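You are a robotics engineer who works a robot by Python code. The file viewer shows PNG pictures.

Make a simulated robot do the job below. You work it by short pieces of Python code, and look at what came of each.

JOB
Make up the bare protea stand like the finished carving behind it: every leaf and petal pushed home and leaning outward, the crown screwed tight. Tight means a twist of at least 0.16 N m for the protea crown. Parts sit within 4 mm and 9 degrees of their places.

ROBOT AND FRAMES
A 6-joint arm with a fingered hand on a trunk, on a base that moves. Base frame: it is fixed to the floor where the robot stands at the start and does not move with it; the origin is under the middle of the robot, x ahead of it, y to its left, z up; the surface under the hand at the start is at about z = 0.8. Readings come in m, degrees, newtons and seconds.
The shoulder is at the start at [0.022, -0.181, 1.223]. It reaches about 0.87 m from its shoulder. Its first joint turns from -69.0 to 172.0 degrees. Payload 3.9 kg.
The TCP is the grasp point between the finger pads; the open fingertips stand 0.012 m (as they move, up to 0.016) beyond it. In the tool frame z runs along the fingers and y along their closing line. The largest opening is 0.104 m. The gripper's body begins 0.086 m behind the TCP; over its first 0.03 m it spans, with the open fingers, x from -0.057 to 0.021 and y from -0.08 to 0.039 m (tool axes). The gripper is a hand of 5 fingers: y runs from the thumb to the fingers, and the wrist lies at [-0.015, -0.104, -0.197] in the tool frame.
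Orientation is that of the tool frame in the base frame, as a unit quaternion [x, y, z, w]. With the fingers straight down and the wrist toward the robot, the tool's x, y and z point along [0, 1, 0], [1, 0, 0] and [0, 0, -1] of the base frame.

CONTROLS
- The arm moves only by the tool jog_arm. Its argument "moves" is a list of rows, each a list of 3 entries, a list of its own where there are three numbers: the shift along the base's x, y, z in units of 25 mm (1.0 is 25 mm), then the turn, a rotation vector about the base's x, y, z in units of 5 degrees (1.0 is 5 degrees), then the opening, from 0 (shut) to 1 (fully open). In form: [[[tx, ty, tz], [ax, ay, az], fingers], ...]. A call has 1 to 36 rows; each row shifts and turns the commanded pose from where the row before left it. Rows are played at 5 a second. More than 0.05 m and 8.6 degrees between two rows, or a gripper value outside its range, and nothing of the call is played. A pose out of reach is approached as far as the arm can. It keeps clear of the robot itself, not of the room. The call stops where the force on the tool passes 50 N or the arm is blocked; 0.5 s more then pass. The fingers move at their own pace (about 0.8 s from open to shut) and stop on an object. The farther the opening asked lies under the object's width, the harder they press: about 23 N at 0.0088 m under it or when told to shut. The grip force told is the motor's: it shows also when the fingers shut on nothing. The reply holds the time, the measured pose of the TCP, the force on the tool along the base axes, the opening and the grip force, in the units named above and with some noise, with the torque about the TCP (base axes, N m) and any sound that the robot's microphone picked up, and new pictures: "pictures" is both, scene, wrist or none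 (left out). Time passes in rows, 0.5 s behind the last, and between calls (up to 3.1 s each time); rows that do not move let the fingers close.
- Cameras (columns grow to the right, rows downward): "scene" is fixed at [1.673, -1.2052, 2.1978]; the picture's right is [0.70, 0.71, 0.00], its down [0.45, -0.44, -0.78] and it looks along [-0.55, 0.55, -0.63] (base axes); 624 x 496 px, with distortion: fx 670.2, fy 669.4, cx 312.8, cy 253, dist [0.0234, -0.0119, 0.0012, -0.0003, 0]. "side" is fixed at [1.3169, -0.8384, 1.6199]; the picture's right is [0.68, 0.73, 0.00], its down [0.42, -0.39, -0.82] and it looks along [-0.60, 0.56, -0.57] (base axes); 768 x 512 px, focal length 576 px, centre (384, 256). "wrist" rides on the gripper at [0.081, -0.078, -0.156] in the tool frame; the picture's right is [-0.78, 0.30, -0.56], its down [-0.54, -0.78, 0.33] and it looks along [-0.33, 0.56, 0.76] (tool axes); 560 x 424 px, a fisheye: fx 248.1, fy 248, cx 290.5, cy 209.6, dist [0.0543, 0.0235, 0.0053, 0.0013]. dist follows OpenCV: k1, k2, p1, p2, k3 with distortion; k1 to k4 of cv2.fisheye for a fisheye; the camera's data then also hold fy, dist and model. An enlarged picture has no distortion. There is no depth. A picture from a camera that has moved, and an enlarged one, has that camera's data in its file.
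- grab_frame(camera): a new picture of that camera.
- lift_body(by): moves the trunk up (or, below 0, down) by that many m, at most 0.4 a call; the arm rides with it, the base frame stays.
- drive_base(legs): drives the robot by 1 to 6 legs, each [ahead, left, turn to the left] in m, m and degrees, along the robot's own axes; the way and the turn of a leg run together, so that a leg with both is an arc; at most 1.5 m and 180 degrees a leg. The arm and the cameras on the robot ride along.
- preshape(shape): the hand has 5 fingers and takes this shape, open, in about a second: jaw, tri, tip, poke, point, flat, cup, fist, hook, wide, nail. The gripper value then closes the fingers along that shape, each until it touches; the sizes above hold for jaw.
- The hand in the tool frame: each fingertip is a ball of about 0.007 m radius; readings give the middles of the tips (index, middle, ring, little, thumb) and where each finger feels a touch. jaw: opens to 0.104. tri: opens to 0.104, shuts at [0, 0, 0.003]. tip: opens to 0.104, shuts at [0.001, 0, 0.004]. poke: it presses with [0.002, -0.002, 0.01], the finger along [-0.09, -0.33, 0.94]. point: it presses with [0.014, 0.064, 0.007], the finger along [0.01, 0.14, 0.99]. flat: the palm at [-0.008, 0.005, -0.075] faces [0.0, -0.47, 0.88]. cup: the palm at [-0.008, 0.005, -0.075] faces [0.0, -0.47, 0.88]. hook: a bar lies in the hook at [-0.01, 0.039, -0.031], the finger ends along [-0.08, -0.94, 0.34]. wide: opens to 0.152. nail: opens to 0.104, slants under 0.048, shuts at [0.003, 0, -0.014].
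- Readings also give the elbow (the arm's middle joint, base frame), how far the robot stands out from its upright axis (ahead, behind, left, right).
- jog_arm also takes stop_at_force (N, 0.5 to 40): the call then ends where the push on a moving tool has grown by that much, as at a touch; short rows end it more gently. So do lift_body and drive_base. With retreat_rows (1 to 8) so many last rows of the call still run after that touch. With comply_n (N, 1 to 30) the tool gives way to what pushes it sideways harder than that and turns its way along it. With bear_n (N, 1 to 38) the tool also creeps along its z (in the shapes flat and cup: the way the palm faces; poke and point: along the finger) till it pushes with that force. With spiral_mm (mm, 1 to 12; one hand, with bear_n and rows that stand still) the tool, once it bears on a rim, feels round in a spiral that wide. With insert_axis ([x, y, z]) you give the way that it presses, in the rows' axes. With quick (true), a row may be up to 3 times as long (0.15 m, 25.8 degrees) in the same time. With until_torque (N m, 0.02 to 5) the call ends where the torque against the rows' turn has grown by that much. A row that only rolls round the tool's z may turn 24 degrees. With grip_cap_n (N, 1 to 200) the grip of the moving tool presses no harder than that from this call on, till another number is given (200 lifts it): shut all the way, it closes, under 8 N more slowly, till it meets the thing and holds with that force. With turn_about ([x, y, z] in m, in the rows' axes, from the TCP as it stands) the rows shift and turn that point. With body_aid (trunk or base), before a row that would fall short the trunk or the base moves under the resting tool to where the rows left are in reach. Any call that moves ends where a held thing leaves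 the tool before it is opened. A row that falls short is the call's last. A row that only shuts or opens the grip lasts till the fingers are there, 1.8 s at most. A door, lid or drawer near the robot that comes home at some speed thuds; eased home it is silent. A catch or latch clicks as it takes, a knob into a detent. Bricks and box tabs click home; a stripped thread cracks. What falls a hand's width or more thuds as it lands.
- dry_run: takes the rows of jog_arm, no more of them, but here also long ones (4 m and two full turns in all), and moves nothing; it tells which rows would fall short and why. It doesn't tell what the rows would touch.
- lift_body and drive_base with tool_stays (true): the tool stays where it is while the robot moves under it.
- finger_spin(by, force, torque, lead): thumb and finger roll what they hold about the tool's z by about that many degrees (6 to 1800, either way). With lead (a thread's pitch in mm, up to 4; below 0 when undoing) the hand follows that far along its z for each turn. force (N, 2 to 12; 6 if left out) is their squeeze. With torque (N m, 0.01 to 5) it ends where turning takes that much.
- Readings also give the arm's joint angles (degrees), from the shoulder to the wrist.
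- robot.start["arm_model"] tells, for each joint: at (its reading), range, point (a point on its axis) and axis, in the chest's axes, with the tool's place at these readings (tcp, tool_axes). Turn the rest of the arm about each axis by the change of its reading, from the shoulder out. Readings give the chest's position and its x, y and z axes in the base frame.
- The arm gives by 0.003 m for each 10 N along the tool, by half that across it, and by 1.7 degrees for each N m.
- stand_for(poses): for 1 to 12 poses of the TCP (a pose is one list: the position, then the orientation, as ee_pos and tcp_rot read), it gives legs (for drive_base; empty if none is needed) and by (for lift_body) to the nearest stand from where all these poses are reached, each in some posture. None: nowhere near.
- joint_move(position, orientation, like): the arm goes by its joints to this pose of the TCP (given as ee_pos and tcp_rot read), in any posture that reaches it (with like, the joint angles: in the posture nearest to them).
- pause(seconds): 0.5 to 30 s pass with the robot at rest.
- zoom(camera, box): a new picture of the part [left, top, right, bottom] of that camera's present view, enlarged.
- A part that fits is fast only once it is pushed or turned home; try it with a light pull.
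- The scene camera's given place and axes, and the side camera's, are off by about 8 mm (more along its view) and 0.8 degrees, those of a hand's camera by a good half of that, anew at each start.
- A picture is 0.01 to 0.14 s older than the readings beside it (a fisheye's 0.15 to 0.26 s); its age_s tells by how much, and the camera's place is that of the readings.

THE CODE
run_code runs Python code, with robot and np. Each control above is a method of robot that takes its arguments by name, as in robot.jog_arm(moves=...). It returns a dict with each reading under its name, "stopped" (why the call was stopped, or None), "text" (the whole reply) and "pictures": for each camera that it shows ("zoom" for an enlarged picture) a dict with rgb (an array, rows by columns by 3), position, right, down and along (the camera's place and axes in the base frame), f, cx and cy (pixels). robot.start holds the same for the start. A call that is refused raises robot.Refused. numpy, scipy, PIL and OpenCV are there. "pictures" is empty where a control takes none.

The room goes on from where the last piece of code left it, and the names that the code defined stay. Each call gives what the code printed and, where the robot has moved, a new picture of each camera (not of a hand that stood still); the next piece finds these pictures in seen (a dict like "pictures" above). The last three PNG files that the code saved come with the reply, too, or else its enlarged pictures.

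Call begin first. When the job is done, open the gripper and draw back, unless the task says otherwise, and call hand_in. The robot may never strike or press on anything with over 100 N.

Request:
begin()

```text
The code runs in /workdir/runs/start0.
time_s: 0.0
ee_pos: [0.3121, -0.5785, 1.3176]
tcp_rot: [0.706, 0.708, 0.0, -0.003]
ft_force: [-0.6, -0.1, 0.1]
torque: [-0.03, 0.01, -0.01]
finger_gap: 0.1038
grasp_force: 0.1
shape: jaw
fingertips: [[0.0055, 0.0577, 0.0032], [-0.0109, 0.0587, 0.0047], [-0.028, 0.0582, 0.0002], [-0.0427, 0.0567, -0.0188], [-0.0006, -0.0587, 0.002]]
joint angles: [52.6, 98.1, 0.0, 87.8, 98.4, -103.2, -1.7]
elbow: [0.0057, -0.5105, 1.2769]
trunk travel left (down, up): [-0.328, 0.129]
robot x, y, heading: [-0.0003, -0.0006, 0.1]
stands out: [0.387, 0.284, 0.287, 0.641]
chest position: [-0.0057, 0.0145, 1.2276]
chest axes: [[0.9985, -0.0006, -0.0545], [0.0, 0.9999, -0.0116], [0.0545, 0.0116, 0.9984]]
at 0 s; pictures: scene, wrist, side
```

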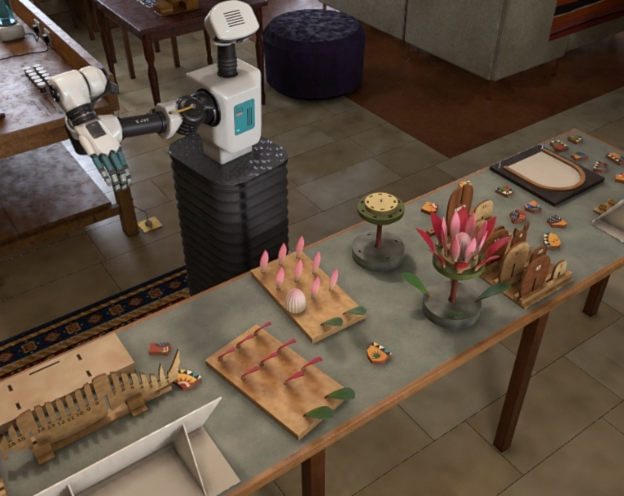

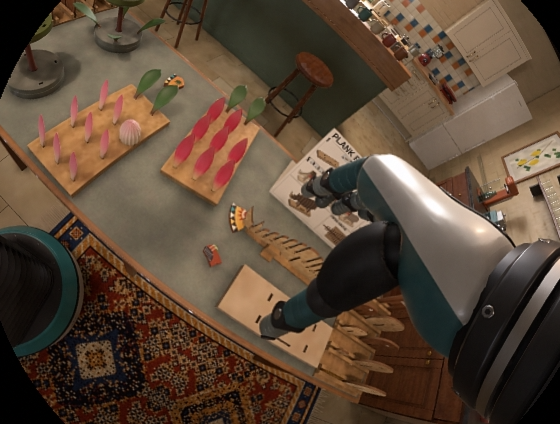

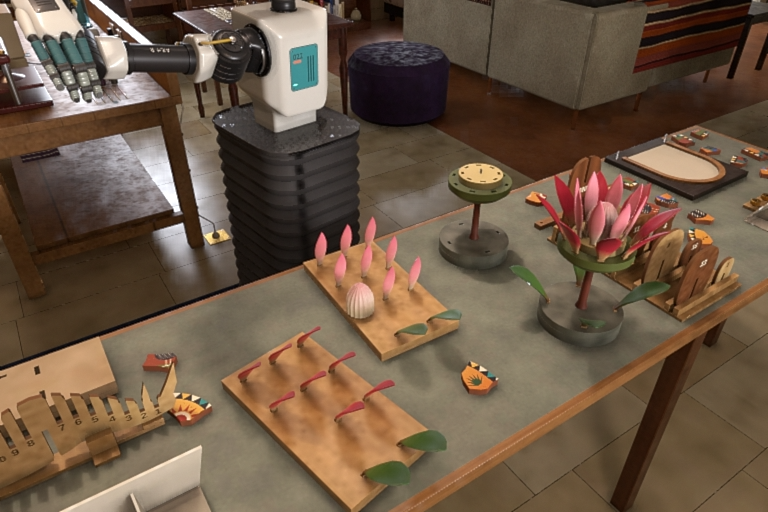

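```python
import numpy as np, cv2, json
from PIL import Image
print(robot.start.keys())
print(robot.start['text'] if 'text' in robot.start else '')
print(robot.start['arm_model'])
for k,v in robot.start['pictures'].items():
    print(k,{a:b for a,b in v.items() if a!='rgb'})
def save(p,name,scale=1):
    im=Image.fromarray(np.asarray(p['rgb']).astype(np.uint8))
    if scale!=1: im=im.resize((int(im.width*scale),int(im.height*scale)),Image.LANCZOS)
    im.save(name)
Z={}
for n,b in dict(stand=[420,150,540,280],model=[500,155,700,355],tray1=[295,205,475,365]).items():
    r=robot.zoom(camera='side',box=b)
    Z[n]=r['pictures']['zoom']
    print(n,{a:b for a,b in Z[n].items() if a!='rgb'},Z[n]['rgb'].shape)
    save(Z[n],n+'.png')
```

```text
dict_keys(['stopped', 'text', 'time_s', 'ee_pos', 'tcp_rot', 'ft_force', 'torque', 'finger_gap', 'grasp_force', 'shape', 'fingertips', 'joint angles', 'elbow', 'trunk travel left (down, up)', 'robot x, y, heading', 'stands out', 'chest position', 'chest axes', 'pictures', 'arm_model'])
time_s: 0.0
ee_pos: [0.3121, -0.5785, 1.3176]
tcp_rot: [0.706, 0.708, 0.0, -0.003]
ft_force: [-0.6, -0.1, 0.1]
torque: [-0.03, 0.01, -0.01]
finger_gap: 0.1038
grasp_force: 0.1
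shape: jaw
fingertips: [[0.0055, 0.0577, 0.0032], [-0.0109, 0.0587, 0.0047], [-0.028, 0.0582, 0.0002], [-0.0427, 0.0567, -0.0188], [-0.0006, -0.0587, 0.002]]
joint angles: [52.6, 98.1, 0.0, 87.8, 98.4, -103.2, -1.7]
elbow: [0.0057, -0.5105, 1.2769]
trunk travel left (down, up): [-0.328, 0.129]
robot x, y, heading: [-0.0003, -0.0006, 0.1]
stands out: [0.387, 0.284, 0.287, 0.641]
chest position: [-0.0057, 0.0145, 1.2276]
chest axes: [[0.9985, -0.0006, -0.0545], [0.0, 0.9999, -0.0116], [0.0545, 0.0116, 0.9984]]
{'at': [52.59, 98.06, 0.0, 87.84, 98.42, -103.15, -1.65], 'range': [[-66.0, 170.0], [-23.0, 147.0], [0.0, 0.0], [2.0, 144.0], [-164.0, 164.0], [-115.0, 115.0], [-172.0, 172.0]], 'point': [[0.029, -0.1258, -0.0045], [0.0291, -0.1955, -0.0053], [0.018, -0.2939, 0.0019], [0.0101, -0.5238, 0.0426], [0.0639, -0.5578, 0.1217], [0.1856, -0.629, 0.2841], [0.2211, -0.6277, 0.2422]], 'axis': [[0.0006, -0.9999, -0.0116], [-0.6002, 0.0089, -0.7998], [0.0, 0.0, 0.0], [-0.7921, 0.1327, 0.5958], [0.5955, -0.0463, 0.802], [-0.0166, -0.9988, -0.0453], [0.6465, 0.0239, -0.7625]], 'slides': [False, False, False, False, False, False, False], 'tcp': [0.3011, -0.6083, 0.0937], 'tool_axes': [[-0.0054, 0.9996, 0.0267], [0.9983, 0.0039, 0.0574], [0.0573, 0.027, -0.998]]}
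scene {'position': array([ 1.673 , -1.2052,  2.1978]), 'right': array([0.7038, 0.7104, 0.    ]), 'down': array([ 0.4477, -0.4435, -0.7764]), 'along': array([-0.5516,  0.5464, -0.6302]), 'f': 670.2, 'cx': 312.8, 'cy': 253.0, 'fy': 669.4, 'dist': array([ 0.0234, -0.0119,  0.0012, -0.0003,  0.    ]), 'model': 'radial', 'age_s': 0.088}
wrist {'position': array([ 0.2341, -0.4976,  1.4745]), 'right': array([ 0.301 , -0.7764,  0.5537]), 'down': array([-0.7767, -0.5365, -0.3301]), 'along': array([ 0.5534, -0.3306, -0.7645]), 'f': 248.1, 'cx': 290.5, 'cy': 209.6, 'fy': 248.0, 'dist': array([0.0543, 0.0235, 0.0053, 0.0013]), 'model': 'fisheye', 'age_s': 0.228}
side {'position': array([ 1.3169, -0.8384,  1.6199]), 'right': array([0.6805, 0.7328, 0.    ]), 'down': array([ 0.4156, -0.3859, -0.8236]), 'along': array([-0.6035,  0.5605, -0.5671]), 'f': 576.4, 'cx': 384.0, 'cy': 256.0, 'age_s': 0.067}
stand {'position': array([ 1.3169, -0.8384,  1.6199]), 'right': array([0.6805, 0.7328, 0.    ]), 'down': array([ 0.4156, -0.3859, -0.8236]), 'along': array([-0.6035,  0.5605, -0.5671]), 'f': 2269.9, 'cx': 5.9, 'cy': 417.5, 'age_s': 0.067} (512, 768, 3)
model {'position': array([ 1.3169, -0.8384,  1.6199]), 'right': array([0.6805, 0.7328, 0.    ]), 'down': array([ 0.4156, -0.3859, -0.8236]), 'along': array([-0.6035,  0.5605, -0.5671]), 'f': 1475.5, 'cx': -169.0, 'cy': 258.6, 'age_s': 0.067} (512, 768, 3)
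tray1 {'position': array([ 1.3169, -0.8384,  1.6199]), 'right': array([0.6805, 0.7328, 0.    ]), 'down': array([ 0.4156, -0.3859, -0.8236]), 'along': array([-0.6035,  0.5605, -0.5671]), 'f': 1844.3, 'cx': 380.8, 'cy': 163.2, 'age_s': 0.067} (512, 768, 3)
at 0 s; pictures: stand.png, model.png, tray1.png
```

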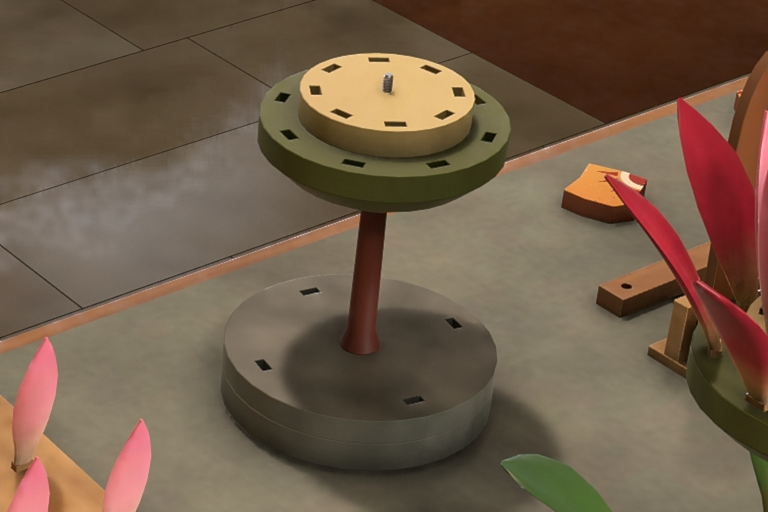

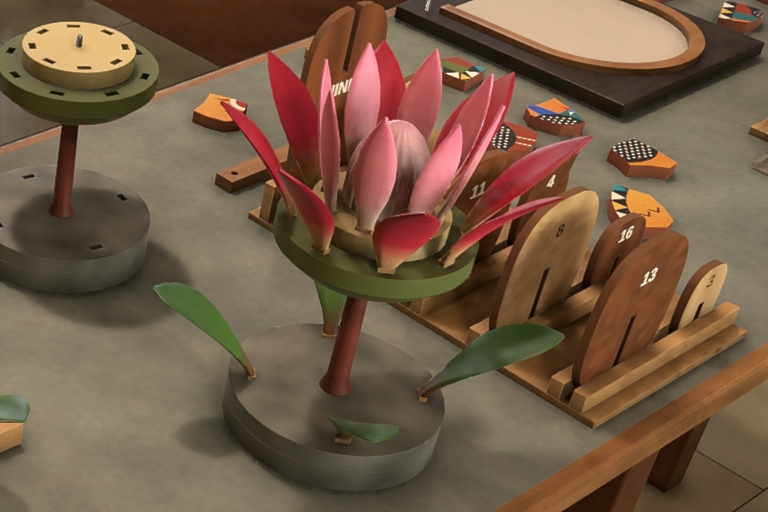

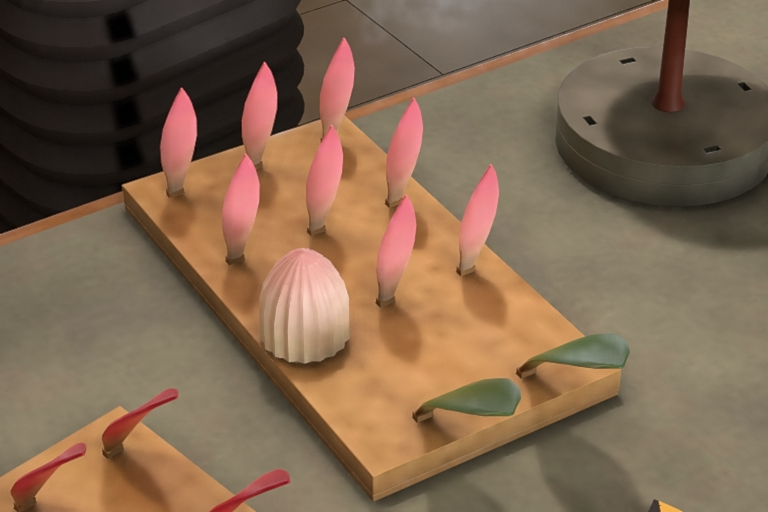

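```python
for n,b in dict(tray2=[215,320,455,512],leaf=[380,295,480,360],red=[225,315,345,415]).items():
    r=robot.zoom(camera='side',box=b)
    Z[n]=r['pictures']['zoom']
    print(n,{a:b for a,b in Z[n].items() if a!='rgb'},Z[n]['rgb'].shape)
    save(Z[n],n+'.png')
```

```text
tray2 {'position': array([ 1.3169, -0.8384,  1.6199]), 'right': array([0.6805, 0.7328, 0.    ]), 'down': array([ 0.4156, -0.3859, -0.8236]), 'along': array([-0.6035,  0.5605, -0.5671]), 'f': 1536.9, 'cx': 514.7, 'cy': -170.7, 'age_s': 0.067} (512, 768, 3)
leaf {'position': array([ 1.3169, -0.8384,  1.6199]), 'right': array([0.6805, 0.7328, 0.    ]), 'down': array([ 0.4156, -0.3859, -0.8236]), 'along': array([-0.6035,  0.5605, -0.5671]), 'f': 4426.4, 'cx': 30.7, 'cy': -293.1, 'age_s': 0.067} (512, 768, 3)
red {'position': array([ 1.3169, -0.8384,  1.6199]), 'right': array([0.6805, 0.7328, 0.    ]), 'down': array([ 0.4156, -0.3859, -0.8236]), 'along': array([-0.6035,  0.5605, -0.5671]), 'f': 2950.9, 'cx': 890.9, 'cy': -302.1, 'age_s': 0.067} (512, 768, 3)
at 0 s; pictures: tray2.png, leaf.png, red.png
```

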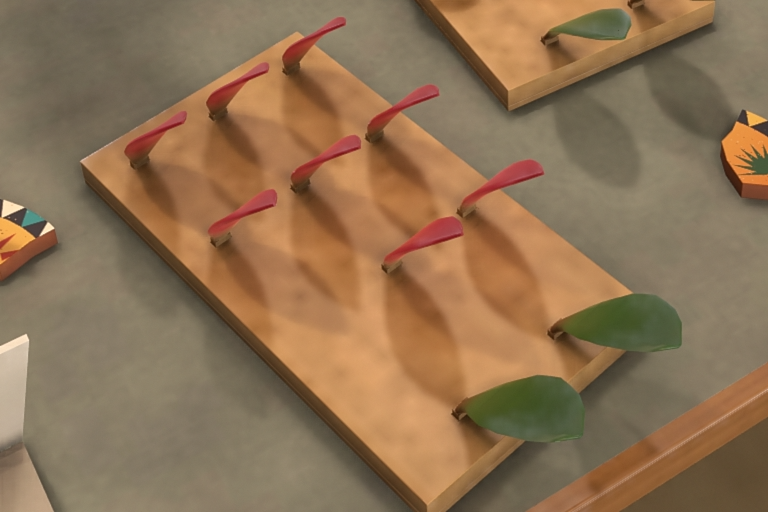

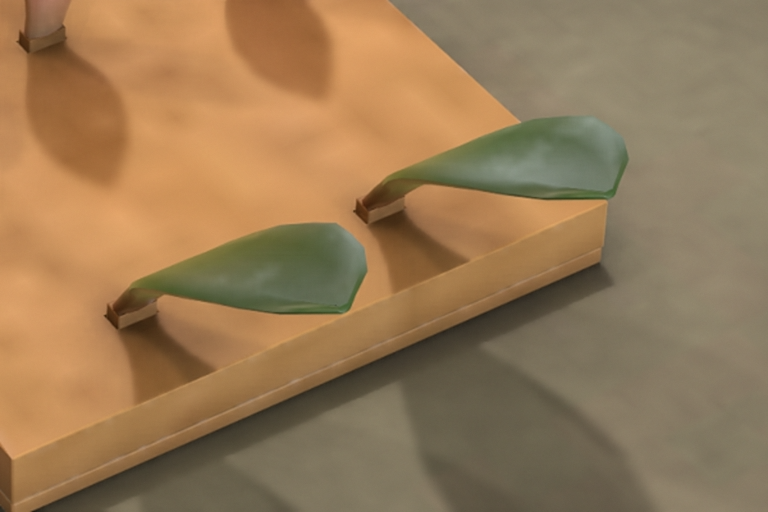

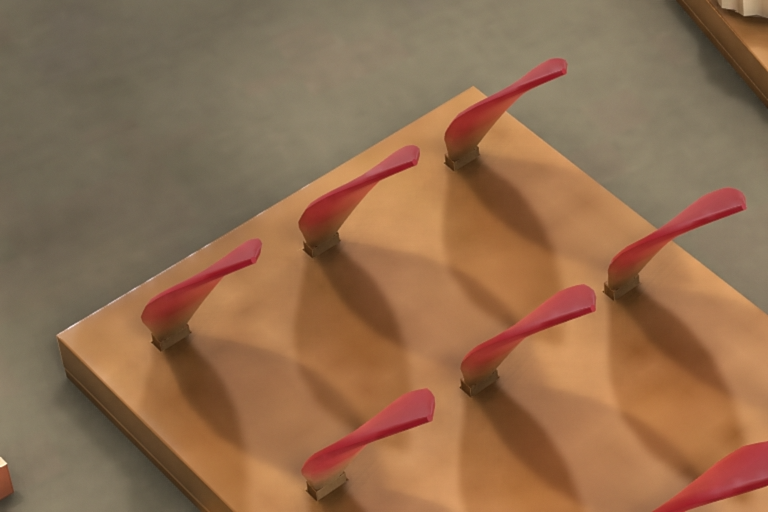

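```python
import time
from scipy.spatial.transform import Rotation as Rot
from scipy.optimize import least_squares
np.set_printoptions(precision=4,suppress=True,linewidth=150)
def camR(c): return np.array([c['right'],c['down'],c['along']],float)
def ray(c,u,v):
    f=c['f']; fy=c.get('fy',f) or f
    if c.get('model')=='fisheye':
        K=np.array([[f,0,c['cx']],[0,fy,c['cy']],[0,0,1]])
        x=(u-c['cx'])/f; y=(v-c['cy'])/fy; td=np.hypot(x,y); k=c['dist']; th=td
        for i in range(20):
            g=th*(1+k[0]*th**2+k[1]*th**4+k[2]*th**6+k[3]*th**8)-td
            dg=1+3*k[0]*th**2+5*k[1]*th**4+7*k[2]*th**6+9*k[3]*th**8
            th-=g/dg
        d=np.array([np.sin(th)*x/max(td,1e-9),np.sin(th)*y/max(td,1e-9),np.cos(th)])
    elif c.get('model')=='radial':
        K=np.array([[f,0,c['cx']],[0,fy,c['cy']],[0,0,1]])
        p=cv2.undistortPoints(np.array([[[u,v]]],float),K,np.array(c['dist']))[0,0]
        d=np.array([p[0],p[1],1])
    else:
        d=np.array([(u-c['cx'])/f,(v-c['cy'])/fy,1])
    d=camR(c).T@d
    return d/np.linalg.norm(d)
def proj(c,P):
    P=np.atleast_2d(np.asarray(P,float))
    q=(P-c['position'])@camR(c).T
    f=c['f']; fy=c.get('fy',f) or f
    if c.get('model')=='fisheye':
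        r=np.hypot(q[:,0],q[:,1]); th=np.arctan2(r,q[:,2]); k=c['dist']
        td=th*(1+k[0]*th**2+k[1]*th**4+k[2]*th**6+k[3]*th**8)
        x=td*q[:,0]/np.maximum(r,1e-9); y=td*q[:,1]/np.maximum(r,1e-9)
    else:
        x=q[:,0]/q[:,2]; y=q[:,1]/q[:,2]
        if c.get('model')=='radial':
            k=c['dist']; r2=x*x+y*y; s=1+k[0]*r2+k[1]*r2**2+k[4]*r2**3
            x,y=x*s+2*k[2]*x*y+k[3]*(r2+2*x*x), y*s+k[2]*(r2+2*y*y)+2*k[3]*x*y
    return np.stack([f*x+c['cx'],fy*y+c['cy']],1)
def onz(c,u,v,z):
    d=ray(c,u,v); return c['position']+d*(z-c['position'][2])/d[2]
def tri(obs):
    A=np.zeros((3,3)); b=np.zeros(3)
    for c,u,v in obs:
        d=ray(c,u,v); M=np.eye(3)-np.outer(d,d); A+=M; b+=M@c['position']
    P=np.linalg.solve(A,b)
    return P,[float(np.linalg.norm(np.cross(ray(c,u,v),P-c['position']))) for c,u,v in obs]
S0=robot.start['pictures']
c=Z['stand']
print('base slots',[onz(c,u,v,0.825) for u,v in [(310,291),(454,323),(414,400),(263,364)]])
print('stem',onz(c,360,348,0.825))
for z in (0.93,0.95,0.97): print('screw',onz(c,388,92,z))
c=Z['tray1']
print('tray1',[onz(c,u,v,0.82) for u,v in [(122,185),(343,117),(620,373),(374,474)]], onz(c,374,500,0.8))
print('pink',[onz(c,u,v,0.82) for u,v in [(176,193),(256,165),(235,261),(317,231),(395,202),(386,302),(466,271),(424,415),(527,372)]])
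c=Z['tray2']
print('tray2',[onz(c,u,v,0.82) for u,v in [(81,161),(298,32),(428,508)]])
print('red',[onz(c,u,v,0.82) for u,v in [(140,163),(218,116),(291,70),(220,241),(300,187),(374,137),(392,267),(467,211),(461,412),(557,332)]])
c=Z['model']; print('model',onz(c,336,388,0.825))
print(tri([(S0['side'],360,289),(S0['wrist'],131,127)]))
```

```text
base slots [array([0.5002, 0.199 , 0.825 ]), array([0.5911, 0.2376, 0.825 ]), array([0.6303, 0.1471, 0.825 ]), array([0.5386, 0.1088, 0.825 ])]
stem [0.5687 0.1688 0.825 ]
screw [0.474  0.2974 0.93  ]
screw [0.4985 0.2645 0.95  ]
screw [0.5229 0.2315 0.97  ]
tray1 [array([ 0.3544, -0.2101,  0.82  ]), array([ 0.3979, -0.0258,  0.82  ]), array([ 0.7504, -0.098 ,  0.82  ]), array([ 0.7095, -0.28  ,  0.82  ])] [ 0.7111 -0.2815  0.8   ]
pink [array([ 0.3903, -0.1867,  0.82  ]), array([ 0.4026, -0.1193,  0.82  ]), array([ 0.4849, -0.207 ,  0.82  ]), array([ 0.4977, -0.1408,  0.82  ]), array([ 0.51  , -0.0746,  0.82  ]), array([ 0.5917, -0.16  ,  0.82  ]), array([ 0.6047, -0.095 ,  0.82  ]), array([ 0.6921, -0.2204,  0.82  ]), array([ 0.7082, -0.142 ,  0.82  ])]
tray2 [array([ 0.5589, -0.548 ,  0.82  ]), array([ 0.5538, -0.3575,  0.82  ]), array([ 0.923 , -0.5387,  0.82  ])]
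red [array([ 0.5886, -0.5188,  0.82  ]), array([ 0.5874, -0.4532,  0.82  ]), array([ 0.5844, -0.3863,  0.82  ]), array([ 0.6846, -0.5169,  0.82  ]), array([ 0.6825, -0.4501,  0.82  ]), array([ 0.6803, -0.3836,  0.82  ]), array([ 0.7786, -0.4472,  0.82  ]), array([ 0.7764, -0.3803,  0.82  ]), array([ 0.8896, -0.4849,  0.82  ]), array([ 0.8877, -0.4038,  0.82  ])]
model [0.9014 0.1282 0.825 ]
(array([ 0.5897, -0.2352,  0.8841]), [0.004162753637329715, 0.004162753637329741])
at 0 s; pictures: none, as the robot has not moved
```

```python
AM=robot.start['arm_model']
LAST={'r':robot.start}
LOG=[]
def upd(r):
    if 'ee_pos' in r: LAST['r']=r
    LOG.append({k:v for k,v in r.items() if k not in('pictures',)})
    return r
def pose():
    r=LAST['r']; return np.array(r['ee_pos'],float),Rot.from_quat(r['tcp_rot'])
def brief(r,tag=''):
    print(tag,'t',r.get('time_s'),'p',np.array(r['ee_pos']),'q',np.array(r['tcp_rot']),'F',r.get('ft_force'),'T',r.get('torque'),'gap',r.get('finger_gap'),'gf',r.get('grasp_force'),'stop',r.get('stopped'))
def fk_chest(q):
    T=np.eye(4); q=np.asarray(q,float)
    pts=[]
    for i in range(7):
        a=np.array(AM['axis'][i]); p=np.array(AM['point'][i])
        pts.append(T[:3,:3]@p+T[:3,3])
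        if np.linalg.norm(a)<.5: continue
        R=Rot.from_rotvec(a/np.linalg.norm(a)*np.radians(q[i]-AM['at'][i])).as_matrix()
        M=np.eye(4); M[:3,:3]=R; M[:3,3]=p-R@p
        T=T@M
    return T[:3,:3]@np.array(AM['tcp'])+T[:3,3], T[:3,:3]@np.array(AM['tool_axes']).T, np.array(pts)
r=robot.start
Cp=np.array(r['chest position']); Cr=np.array(r['chest axes']).T
p,R,pts=fk_chest(r['joint angles']); print(Cp+Cr@p, Cr@R, Cp+pts@Cr.T)
print(pose()[1].as_matrix())
r=upd(robot.preshape(shape='tip')); print(r['text'])
r=robot.zoom(camera='side',box=[0,0,165,110]); save(r['pictures']['zoom'],'a.png')
r=robot.zoom(camera='scene',box=[30,60,200,200]); save(r['pictures']['zoom'],'b.png')
```

```text
[ 0.2996 -0.5932  1.3119] [[-0.0034  0.9999  0.0022]
 [ 0.9998  0.0034  0.0147]
 [ 0.0147  0.0023 -0.9999]] [[ 0.023  -0.1114  1.223 ]
 [ 0.0231 -0.1811  1.223 ]
 [ 0.0123 -0.2793  1.232 ]
 [ 0.0065 -0.5087  1.2758]
 [ 0.0645 -0.5419  1.3523]
 [ 0.1947 -0.6114  1.5086]
 [ 0.2279 -0.6107  1.4648]]
[[-0.0028  1.     -0.0042]
 [ 1.      0.0028  0.0042]
 [ 0.0042 -0.0042 -1.    ]]
time_s: 0.9
ee_pos: [0.3121, -0.5781, 1.3175]
tcp_rot: [0.705, 0.71, -0.002, -0.006]
ft_force: [0.7, 0.1, -0.5]
torque: [0.02, -0.01, 0.02]
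finger_gap: 0.103
grasp_force: 0.1
shape: tip
fingertips: [[0.0005, 0.0577, 0.0025], [-0.0089, -0.0028, -0.0417], [-0.0253, -0.0075, -0.0514], [-0.0372, -0.0089, -0.0544], [-0.0006, -0.0587, 0.002]]
joint angles: [51.7, 98.8, 0.0, 87.7, 99.3, -102.5, -1.8]
elbow: [0.0, -0.5077, 1.2786]
trunk travel left (down, up): [-0.328, 0.129]
robot x, y, heading: [-0.0003, -0.0006, 0.1]
stands out: [0.378, 0.284, 0.287, 0.64]
chest position: [-0.0057, 0.0144, 1.2276]
chest axes: [[0.9985, -0.0006, -0.0545], [0.0, 0.9999, -0.0116], [0.0545, 0.0116, 0.9984]]
at 1 s; pictures: scene, wrist, side, a.png, b.png
```

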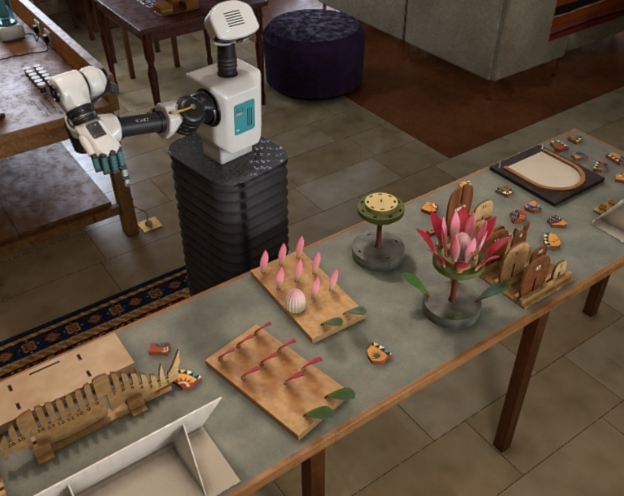

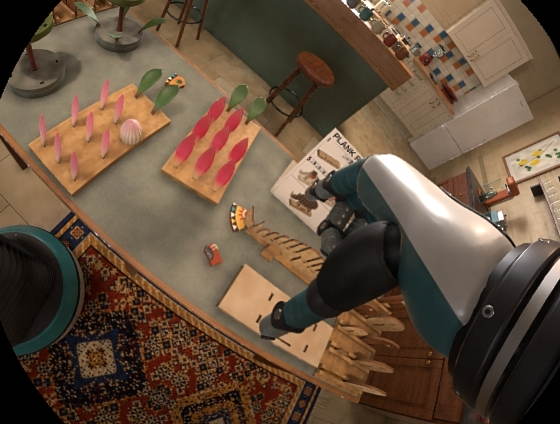

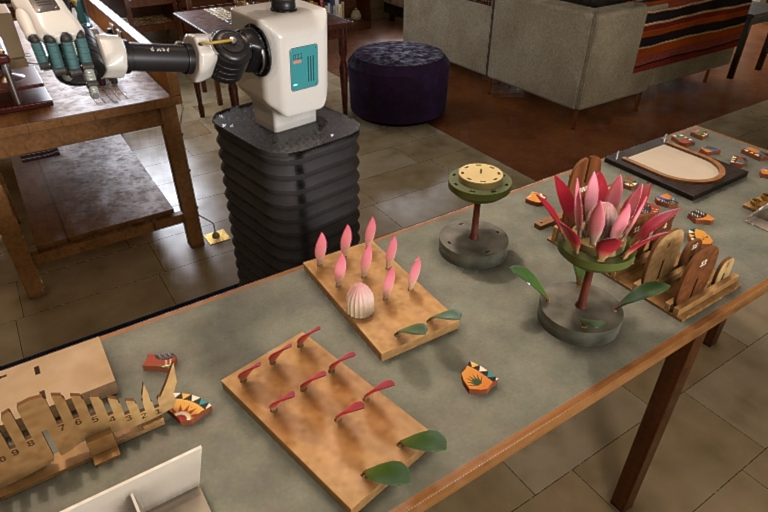

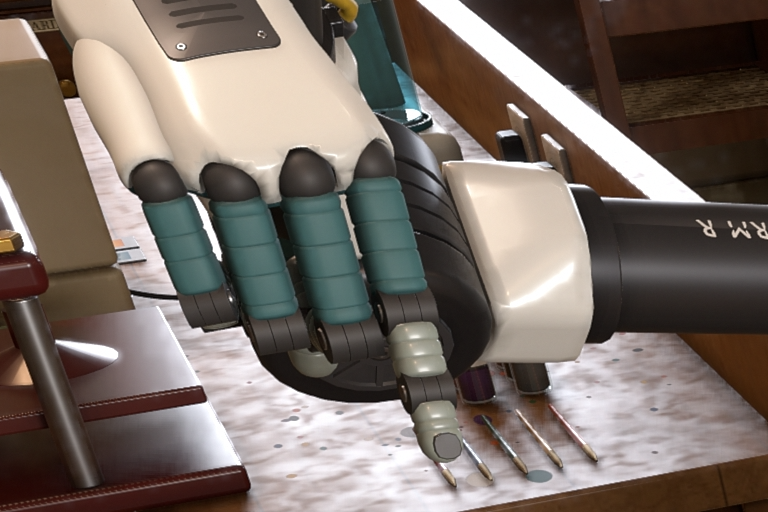

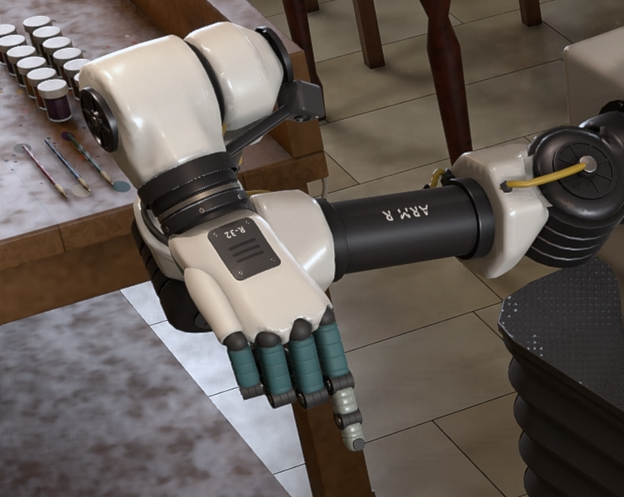

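```python
R0=Rot.from_matrix(np.array([[0,1,0],[1,0,0],[0,0,-1.]]))
def Rz(a): return Rot.from_euler('z',a,degrees=True)
def Ry(a): return Rot.from_euler('y',a,degrees=True)
def Rx(a): return Rot.from_euler('x',a,degrees=True)
GRIP={'g':1.0}
def mkrows(p0,Ra,p1,Rb,g,step=0.035,astep=6.5,ease=True,nmin=1):
    dp=np.asarray(p1,float)-p0; rv=(Rb*Ra.inv()).as_rotvec(degrees=True)
    n=max(nmin,int(np.ceil(max(np.linalg.norm(dp)/step,np.linalg.norm(rv)/astep))))
    w=np.ones(n)
    if ease and n>=2: w=np.r_[0.5,np.ones(n-1),0.5] 
    w=w/w.sum()
    return [[(dp*k/0.025).tolist(),(rv*k/5).tolist(),float(g)] for k in w]
def jog(rows,**kw):
    r=None
    for i in range(0,len(rows),36):
        r=upd(robot.jog_arm(moves=rows[i:i+36],**kw))
        GRIP['g']=rows[min(i+35,len(rows)-1)][2]
        if r['stopped']: print('STOPPED',r['stopped']); break
    return r
def goto(p=None,R=None,g=None,step=0.035,astep=6.5,**kw):
    p0,Ra=pose()
    if p is None: p=p0
    if R is None: R=Ra
    if g is None: g=GRIP['g']
    return jog(mkrows(p0,Ra,p,R,g,step,astep),**kw)
def dry(p,R):
    p0,Ra=pose()
    return robot.dry_run(moves=mkrows(p0,Ra,p,R,GRIP['g'],0.05,8,False))['text']
print(dry([0.45,-0.38,1.08],R0))
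r=goto([0.45,-0.38,1.08],R0); print(r['text'])
def fkcheck(r):
    Cp=np.array(r['chest position']); Cr=np.array(r['chest axes']).T
    p,R,pts=fk_chest(r['joint angles']); 
    return Cp+Cr@p-np.array(r['ee_pos']), (Rot.from_matrix(Cr@R)*Rot.from_quat(r['tcp_rot']).inv()).as_rotvec(degrees=True)
for x in LOG: print(fkcheck(x))
for i in range(4):
    r=upd(robot.pause(seconds=0.5)); brief(r); print(r['joint angles'], r['robot x, y, heading'])
```

```text
would fall short: row 1, 2, 3, 4, 5, 6, 7 (row 1: the arm can't take that pose from this posture; short by 0.033 m and 0.0 degrees; another posture of the arm reaches the last pose; with body_aid the robot looks for a place from which the rows are in reach)
fingertips at the last pose, as now bent (base frame): [[0.505, -0.38, 1.077], [0.443, -0.39, 1.121], [0.438, -0.406, 1.13], [0.437, -0.417, 1.134], [0.388, -0.381, 1.076]]
time_s: 2.1
ee_pos: [0.3191, -0.5682, 1.3108]
tcp_rot: [0.706, 0.708, -0.006, -0.009]
ft_force: [-0.4, -0.4, 0.0]
torque: [-0.01, -0.03, -0.04]
finger_gap: 0.1042
grasp_force: 0.0
shape: tip
fingertips: [[0.0007, 0.0574, 0.0023], [-0.0096, -0.0046, -0.0469], [-0.0249, -0.0074, -0.0545], [-0.0359, -0.0082, -0.0615], [0.0003, -0.0604, 0.0021]]
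joint angles: [61.1, 88.4, 0.0, 90.4, 89.5, -112.3, 1.1]
elbow: [0.0469, -0.512, 1.243]
out of reach, approached as far as the arm can: row 2 (row 2: the arm can't take that pose from this posture; short by 0.034 m and 0.0 degrees)
joints allow a turn about the tool's z of: [0.0, 0.0]
trunk travel left (down, up): [-0.328, 0.129]
robot x, y, heading: [-0.0003, -0.0006, 0.1]
stands out: [0.387, 0.284, 0.287, 0.63]
chest position: [-0.0058, 0.0145, 1.2281]
chest axes: [[0.9985, -0.0006, -0.0541], [0.0, 0.9999, -0.0116], [0.0541, 0.0116, 0.9985]]
(array([-0.012 , -0.0143, -0.0058]), array([ 0.6483, -0.6236, -0.0686]))
(array([-0.0107, -0.0146, -0.007 ]), array([ 0.6451, -0.4374,  0.1019]))
 t 2.6 p [ 0.3192 -0.5679  1.3109] q [ 0.706  0.708 -0.006 -0.009] F [-0.4, -0.3, 0.3] T [-0.01, 0.0, 0.01] gap 0.1042 gf 0.0 stop None
[61.2, 88.3, 0.0, 90.5, 89.5, -112.4, 1.1] [-0.0003, -0.0006, 0.1]
 t 3.1 p [ 0.3193 -0.568   1.3108] q [ 0.706  0.708 -0.006 -0.009] F [0.4, 0.7, 0.2] T [-0.02, 0.01, 0.05] gap 0.1042 gf 0.0 stop None
[61.4, 88.1, 0.0, 90.4, 89.3, -112.6, 1.1] [-0.0003, -0.0006, 0.1]
 t 3.6 p [ 0.3194 -0.568   1.3107] q [ 0.706  0.708 -0.006 -0.009] F [-0.6, -0.1, 0.1] T [0.01, 0.02, 0.04] gap 0.1042 gf 0.0 stop None
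[61.4, 88.1, 0.0, 90.4, 89.3, -112.6, 1.1] [-0.0003, -0.0006, 0.1]
 t 4.1 p [ 0.3194 -0.568   1.3107] q [ 0.706  0.708 -0.006 -0.009] F [0.5, -0.2, 0.4] T [0.01, 0.0, -0.02] gap 0.1042 gf 0.0 stop None
[61.4, 88.1, 0.0, 90.4, 89.3, -112.6, 1.1] [-0.0003, -0.0006, 0.1]
at 4 s; pictures: scene, wrist, side
```

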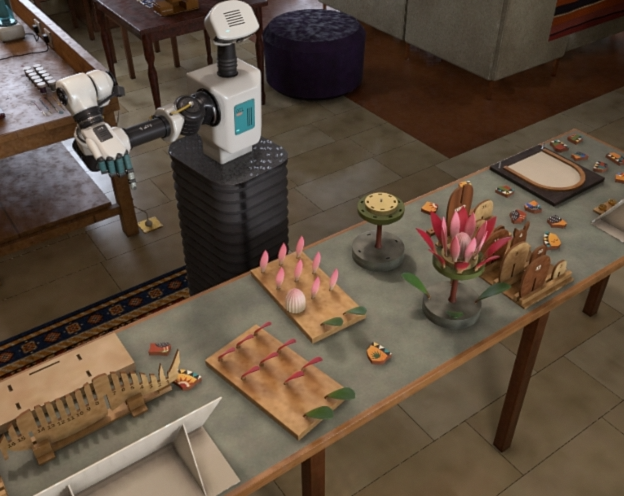

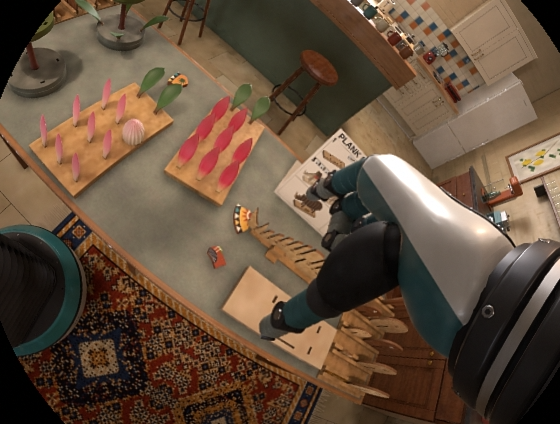

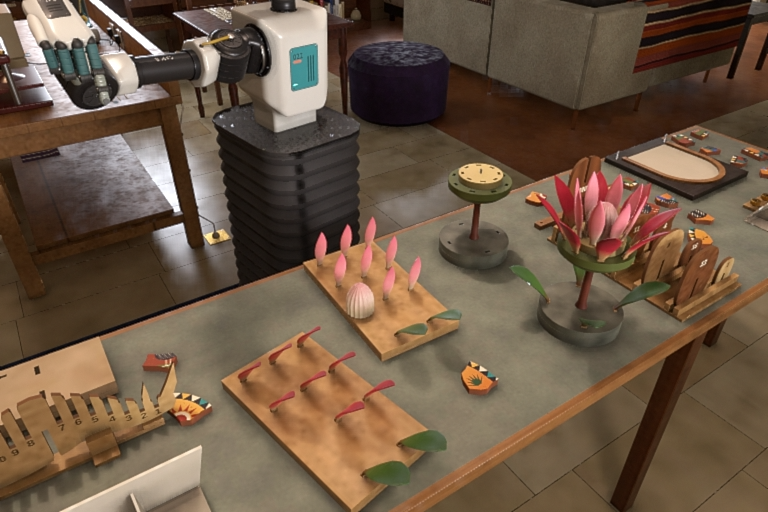

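```python
AX=np.array(AM['axis'],float); PT=np.array(AM['point'],float); AT=np.array(AM['at'],float); RNG=np.array(AM['range'],float)
JI=[0,1,3,4,5,6]
for i in JI: AX[i]/=np.linalg.norm(AX[i])
TCP0=np.array(AM['tcp'],float); TR0=Rot.from_matrix(np.array(AM['tool_axes']).T).as_matrix()
def rodr(a,t):
    K=np.array([[0,-a[2],a[1]],[a[2],0,-a[0]],[-a[1],a[0],0]]); return np.eye(3)+np.sin(t)*K+(1-np.cos(t))*K@K
def fk6(q6):
    R=np.eye(3); t=np.zeros(3); P=[];A=[]
    for k,i in enumerate(JI):
        P.append(R@PT[i]+t); A.append(R@AX[i])
        M=rodr(AX[i],np.radians(q6[k]-AT[i])); t=t+R@(PT[i]-M@PT[i]); R=R@M
    return R@TCP0+t, R@TR0, np.array(P), np.array(A)
LO=RNG[JI,0]; HI=RNG[JI,1]
def ik6(p,R,q0,it=60):
    q=np.array(q0,float)
    for _ in range(it):
        pp,RR,P,A=fk6(q)
        e=np.r_[p-pp,0.3*cv2.Rodrigues(R@RR.T)[0][:,0]]
        if np.linalg.norm(e)<1e-4: return q,True
        J=np.r_[np.cross(A,pp-P).T,0.3*A.T]
        dq=J.T@np.linalg.solve(J@J.T+(1e-5+0.02*e@e)*np.eye(6),e)
        m=np.abs(dq).max()
        if m>0.5: dq*=0.5/m
        q=np.clip(q+np.degrees(dq),LO,HI)
    return q,False
def chest(r=None):
    r=r or LAST['r']; return np.array(r['chest position']),Rot.from_matrix(np.array(r['chest axes']).T).as_matrix()
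def q6(r=None): return np.array((r or LAST['r'])['joint angles'])[JI]
def iks(p,R,C=None,n=30,seed=0):
    Cp,Cr=C or chest(); rng=np.random.default_rng(seed); out=[]
    pc=Cr.T@(np.asarray(p)-Cp); Rc=Cr.T@R.as_matrix()
    for k in range(n):
        q,ok=ik6(pc,Rc,LO+(HI-LO)*rng.random(6))
        if ok and all(np.abs(q-o).max()>3 for o in out): out.append(q)
    return out
def margin(q): return float(np.minimum(q-LO,HI-q).min())
p,R,P,A=fk6(np.zeros(6)); print(p,R,P,A,sep='\n')
for pp in ([0.45,-0.38,1.08],[0.5,-0.15,0.9],[0.565,0.173,1.08]):
  for a in (-90,-45,0,45,90,135,180):
    s=iks(pp,Rz(a)*R0)
    print(pp,a,[ (np.round(q).astype(int).tolist()) for q in s])
```

```text
[ 0.0016 -0.2322 -0.8605]
[[-0.0006  0.804  -0.5946]
 [ 0.9999  0.0075  0.0091]
 [ 0.0118 -0.5945 -0.804 ]]
[[ 0.029  -0.1258 -0.0045]
 [ 0.0291 -0.1955 -0.0053]
 [ 0.0619 -0.1916 -0.336 ]
 [ 0.033  -0.1905 -0.4333]
 [ 0.0349 -0.2498 -0.64  ]
 [ 0.0354 -0.2492 -0.695 ]]
[[ 0.0006 -0.9999 -0.0116]
 [-1.     -0.0005 -0.0092]
 [ 0.0005 -0.9999 -0.0117]
 [ 0.0091  0.0117 -0.9999]
 [ 0.0006 -0.9999 -0.0118]
 [ 0.009   0.0118 -0.9999]]
[0.45, -0.38, 1.08] -90 []
[0.45, -0.38, 1.08] -45 [[-16, 139, 108, -91, 47, -94], [-13, 130, 131, 66, -58, 111]]
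[0.45, -0.38, 1.08] 0 [[27, 74, 104, -109, 81, -166], [-2, 109, 104, -84, 45, -162], [20, 70, 127, 63, -86, 34], [5, 96, 127, 71, -60, 44]]
[0.45, -0.38, 1.08] 45 [[35, 62, 86, -93, 94, 139], [31, 67, 111, 92, -90, -18], [-14, 110, 91, -37, 50, 119], [-12, 127, 104, 155, -39, -53]]
[0.45, -0.38, 1.08] 90 [[-35, 128, 75, -8, 76, 63]]
[0.45, -0.38, 1.08] 135 [[-48, 142, 60, -11, 99, 23]]
[0.45, -0.38, 1.08] 180 []
[0.5, -0.15, 0.9] -90 []
[0.5, -0.15, 0.9] -45 [[21, -10, 116, 144, 103, -153]]
[0.5, -0.15, 0.9] 0 [[21, -18, 112, -17, -92, -7]]
[0.5, -0.15, 0.9] 45 [[26, 20, 97, -135, 91, 144], [25, 0, 111, 26, -104, -32]]
[0.5, -0.15, 0.9] 90 [[38, 16, 74, -127, 109, 99]]
[0.5, -0.15, 0.9] 135 []
[0.5, -0.15, 0.9] 180 []
[0.565, 0.173, 1.08] -90 []
[0.565, 0.173, 1.08] -45 []
[0.565, 0.173, 1.08] 0 []
[0.565, 0.173, 1.08] 45 []
[0.565, 0.173, 1.08] 90 [[76, -20, 38, -151, 97, 116]]
[0.565, 0.173, 1.08] 135 []
[0.565, 0.173, 1.08] 180 []
at 4 s; pictures: none, as the robot has not moved
```

```python
def to7(q): return [float(q[0]),float(q[1]),0.0,float(q[2]),float(q[3]),float(q[4]),float(q[5])]
r=upd(robot.lift_body(by=0.11)); print(r['text'])
Rt=Ry(25)*R0
s=iks([0.46,-0.40,1.10],Rt); print([np.round(q) for q in s])
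c=S0['side']
print('near edge',[onz(c,u,v,0.8) for u,v in [(100,322),(300,261),(420,225),(700,125)]])
print('far edge',[onz(c,u,v,0.8) for u,v in [(430,505),(600,392),(765,284)]])
c=S0['scene']
print('legs',[onz(c,u,v,0.0) for u,v in [(503,447),(592,313)]])
```

```text
time_s: 6.0
ee_pos: [0.3175, -0.5671, 1.4182]
tcp_rot: [0.705, 0.709, -0.004, -0.008]
ft_force: [-0.5, 0.1, 0.3]
torque: [-0.01, 0.02, -0.01]
finger_gap: 0.1042
grasp_force: 0.1
shape: tip
fingertips: [[0.0007, 0.0574, 0.0023], [-0.0096, -0.0046, -0.0469], [-0.0249, -0.0074, -0.0545], [-0.0359, -0.0082, -0.0615], [0.0003, -0.0604, 0.0021]]
joint angles: [59.0, 86.3, 0.0, 90.1, 87.4, -112.3, 0.8]
elbow: [0.0426, -0.511, 1.3524]
trunk travel left (down, up): [-0.438, 0.019]
robot x, y, heading: [-0.0003, -0.0006, 0.1]
stands out: [0.386, 0.284, 0.287, 0.63]
chest position: [-0.0174, 0.0171, 1.3389]
chest axes: [[0.9999, -0.0001, -0.0105], [0.0, 0.9999, -0.0116], [0.0105, 0.0116, 0.9999]]
[array([-42., 133.,  81., -40.,  42., 170.]), array([-41., 147.,  97., 140., -31.,   8.])]
near edge [array([ 0.2121, -0.6459,  0.8   ]), array([ 0.3188, -0.1954,  0.8   ]), array([0.402 , 0.1449, 0.8   ]), array([0.6158, 1.4275, 0.8   ])]
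far edge [array([ 0.9885, -0.4366,  0.8   ]), array([ 1.0472, -0.0372,  0.8   ]), array([1.1366, 0.5474, 0.8   ])]
legs [array([1.0979, 0.3883, 0.    ]), array([0.9829, 1.3144, 0.    ])]
at 6 s; pictures: scene, wrist, side
```

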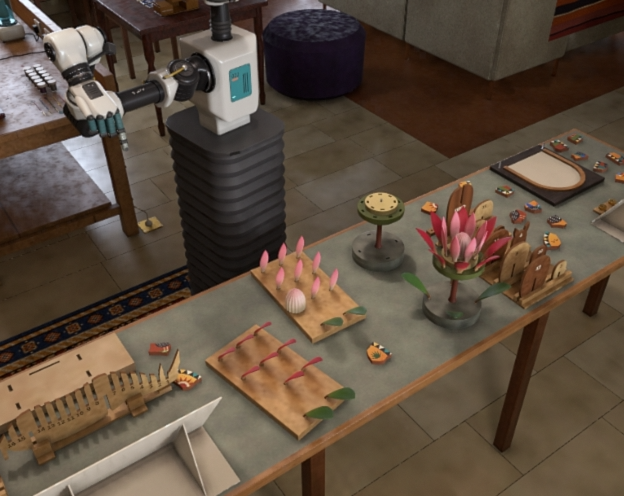

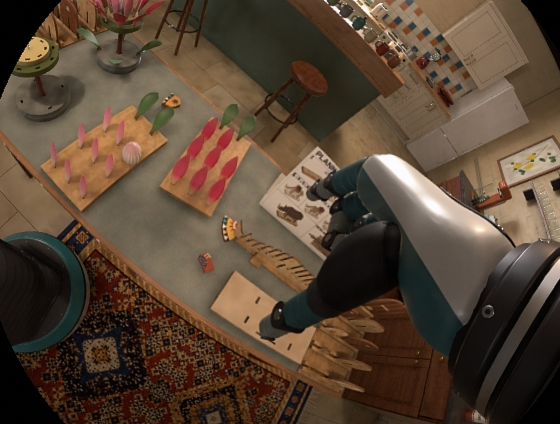

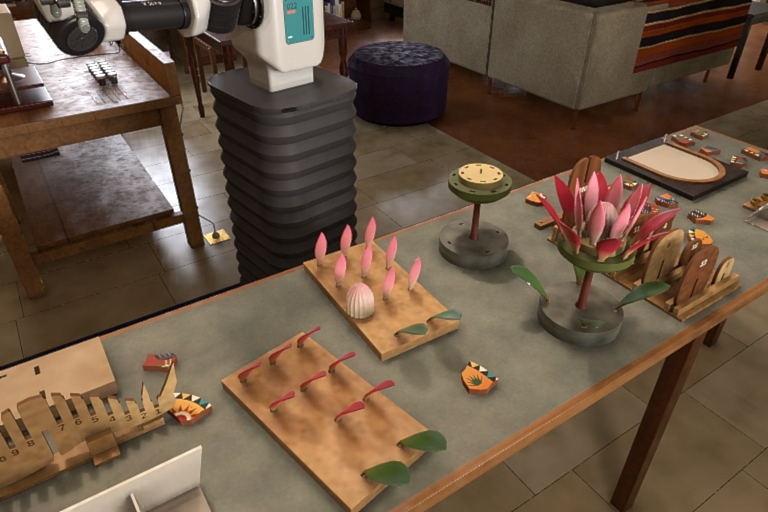

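```python
def brodr(a,t):
    K=np.array([[0,-a[2],a[1]],[a[2],0,-a[0]],[-a[1],a[0],0]])
    return np.eye(3)+np.sin(t)[:,None,None]*K+(1-np.cos(t))[:,None,None]*(K@K)
def bfk(Q):
    n=len(Q); R=np.tile(np.eye(3),(n,1,1)); t=np.zeros((n,3)); P=[];A=[]
    for k,i in enumerate(JI):
        P.append(R@PT[i]+t); A.append(R@AX[i])
        M=brodr(AX[i],np.radians(Q[:,k]-AT[i])); t=t+np.einsum('nij,nj->ni',R,PT[i]-M@PT[i]); R=R@M
    return R@TCP0+t,R@TR0,np.stack(P,1),np.stack(A,1)
def bik(p,R,Q,it=40):
    Q=Q.copy()
    for _ in range(it):
        pp,RR,P,A=bfk(Q)
        e=np.c_[p-pp,0.3*Rot.from_matrix(R@RR.transpose(0,2,1)).as_rotvec()]
        J=np.concatenate([np.cross(A,pp[:,None]-P),0.3*A],2).transpose(0,2,1)
        en=(e*e).sum(1)
        dq=np.einsum('nji,nj->ni',J,np.linalg.solve(J@J.transpose(0,2,1)+(1e-5+0.02*en)[:,None,None]*np.eye(6),e[:,:,None])[:,:,0])
        m=np.abs(dq).max(1,keepdims=True); dq*=np.minimum(1,0.5/np.maximum(m,1e-9))
        Q=np.clip(Q+np.degrees(dq),LO,HI)
    pp,RR,P,A=bfk(Q)
    e=np.c_[p-pp,0.3*Rot.from_matrix(R@RR.transpose(0,2,1)).as_rotvec()]
    return Q,np.linalg.norm(e,axis=1)<5e-4
def jsig(Q):
    pp,RR,P,A=bfk(Q)
    J=np.concatenate([np.cross(A,pp[:,None]-P),0.3*A],2)
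    return np.linalg.svd(J,compute_uv=False)[:,-1]
def bmargin(Q): return np.minimum(Q-LO,HI-Q).min(1)
import matplotlib
```

```text
Traceback (most recent call last):
  File "code8", line 28, in <module>
    import matplotlib
ModuleNotFoundError: No module named 'matplotlib'
at 6 s; pictures: none, as the robot has not moved
```

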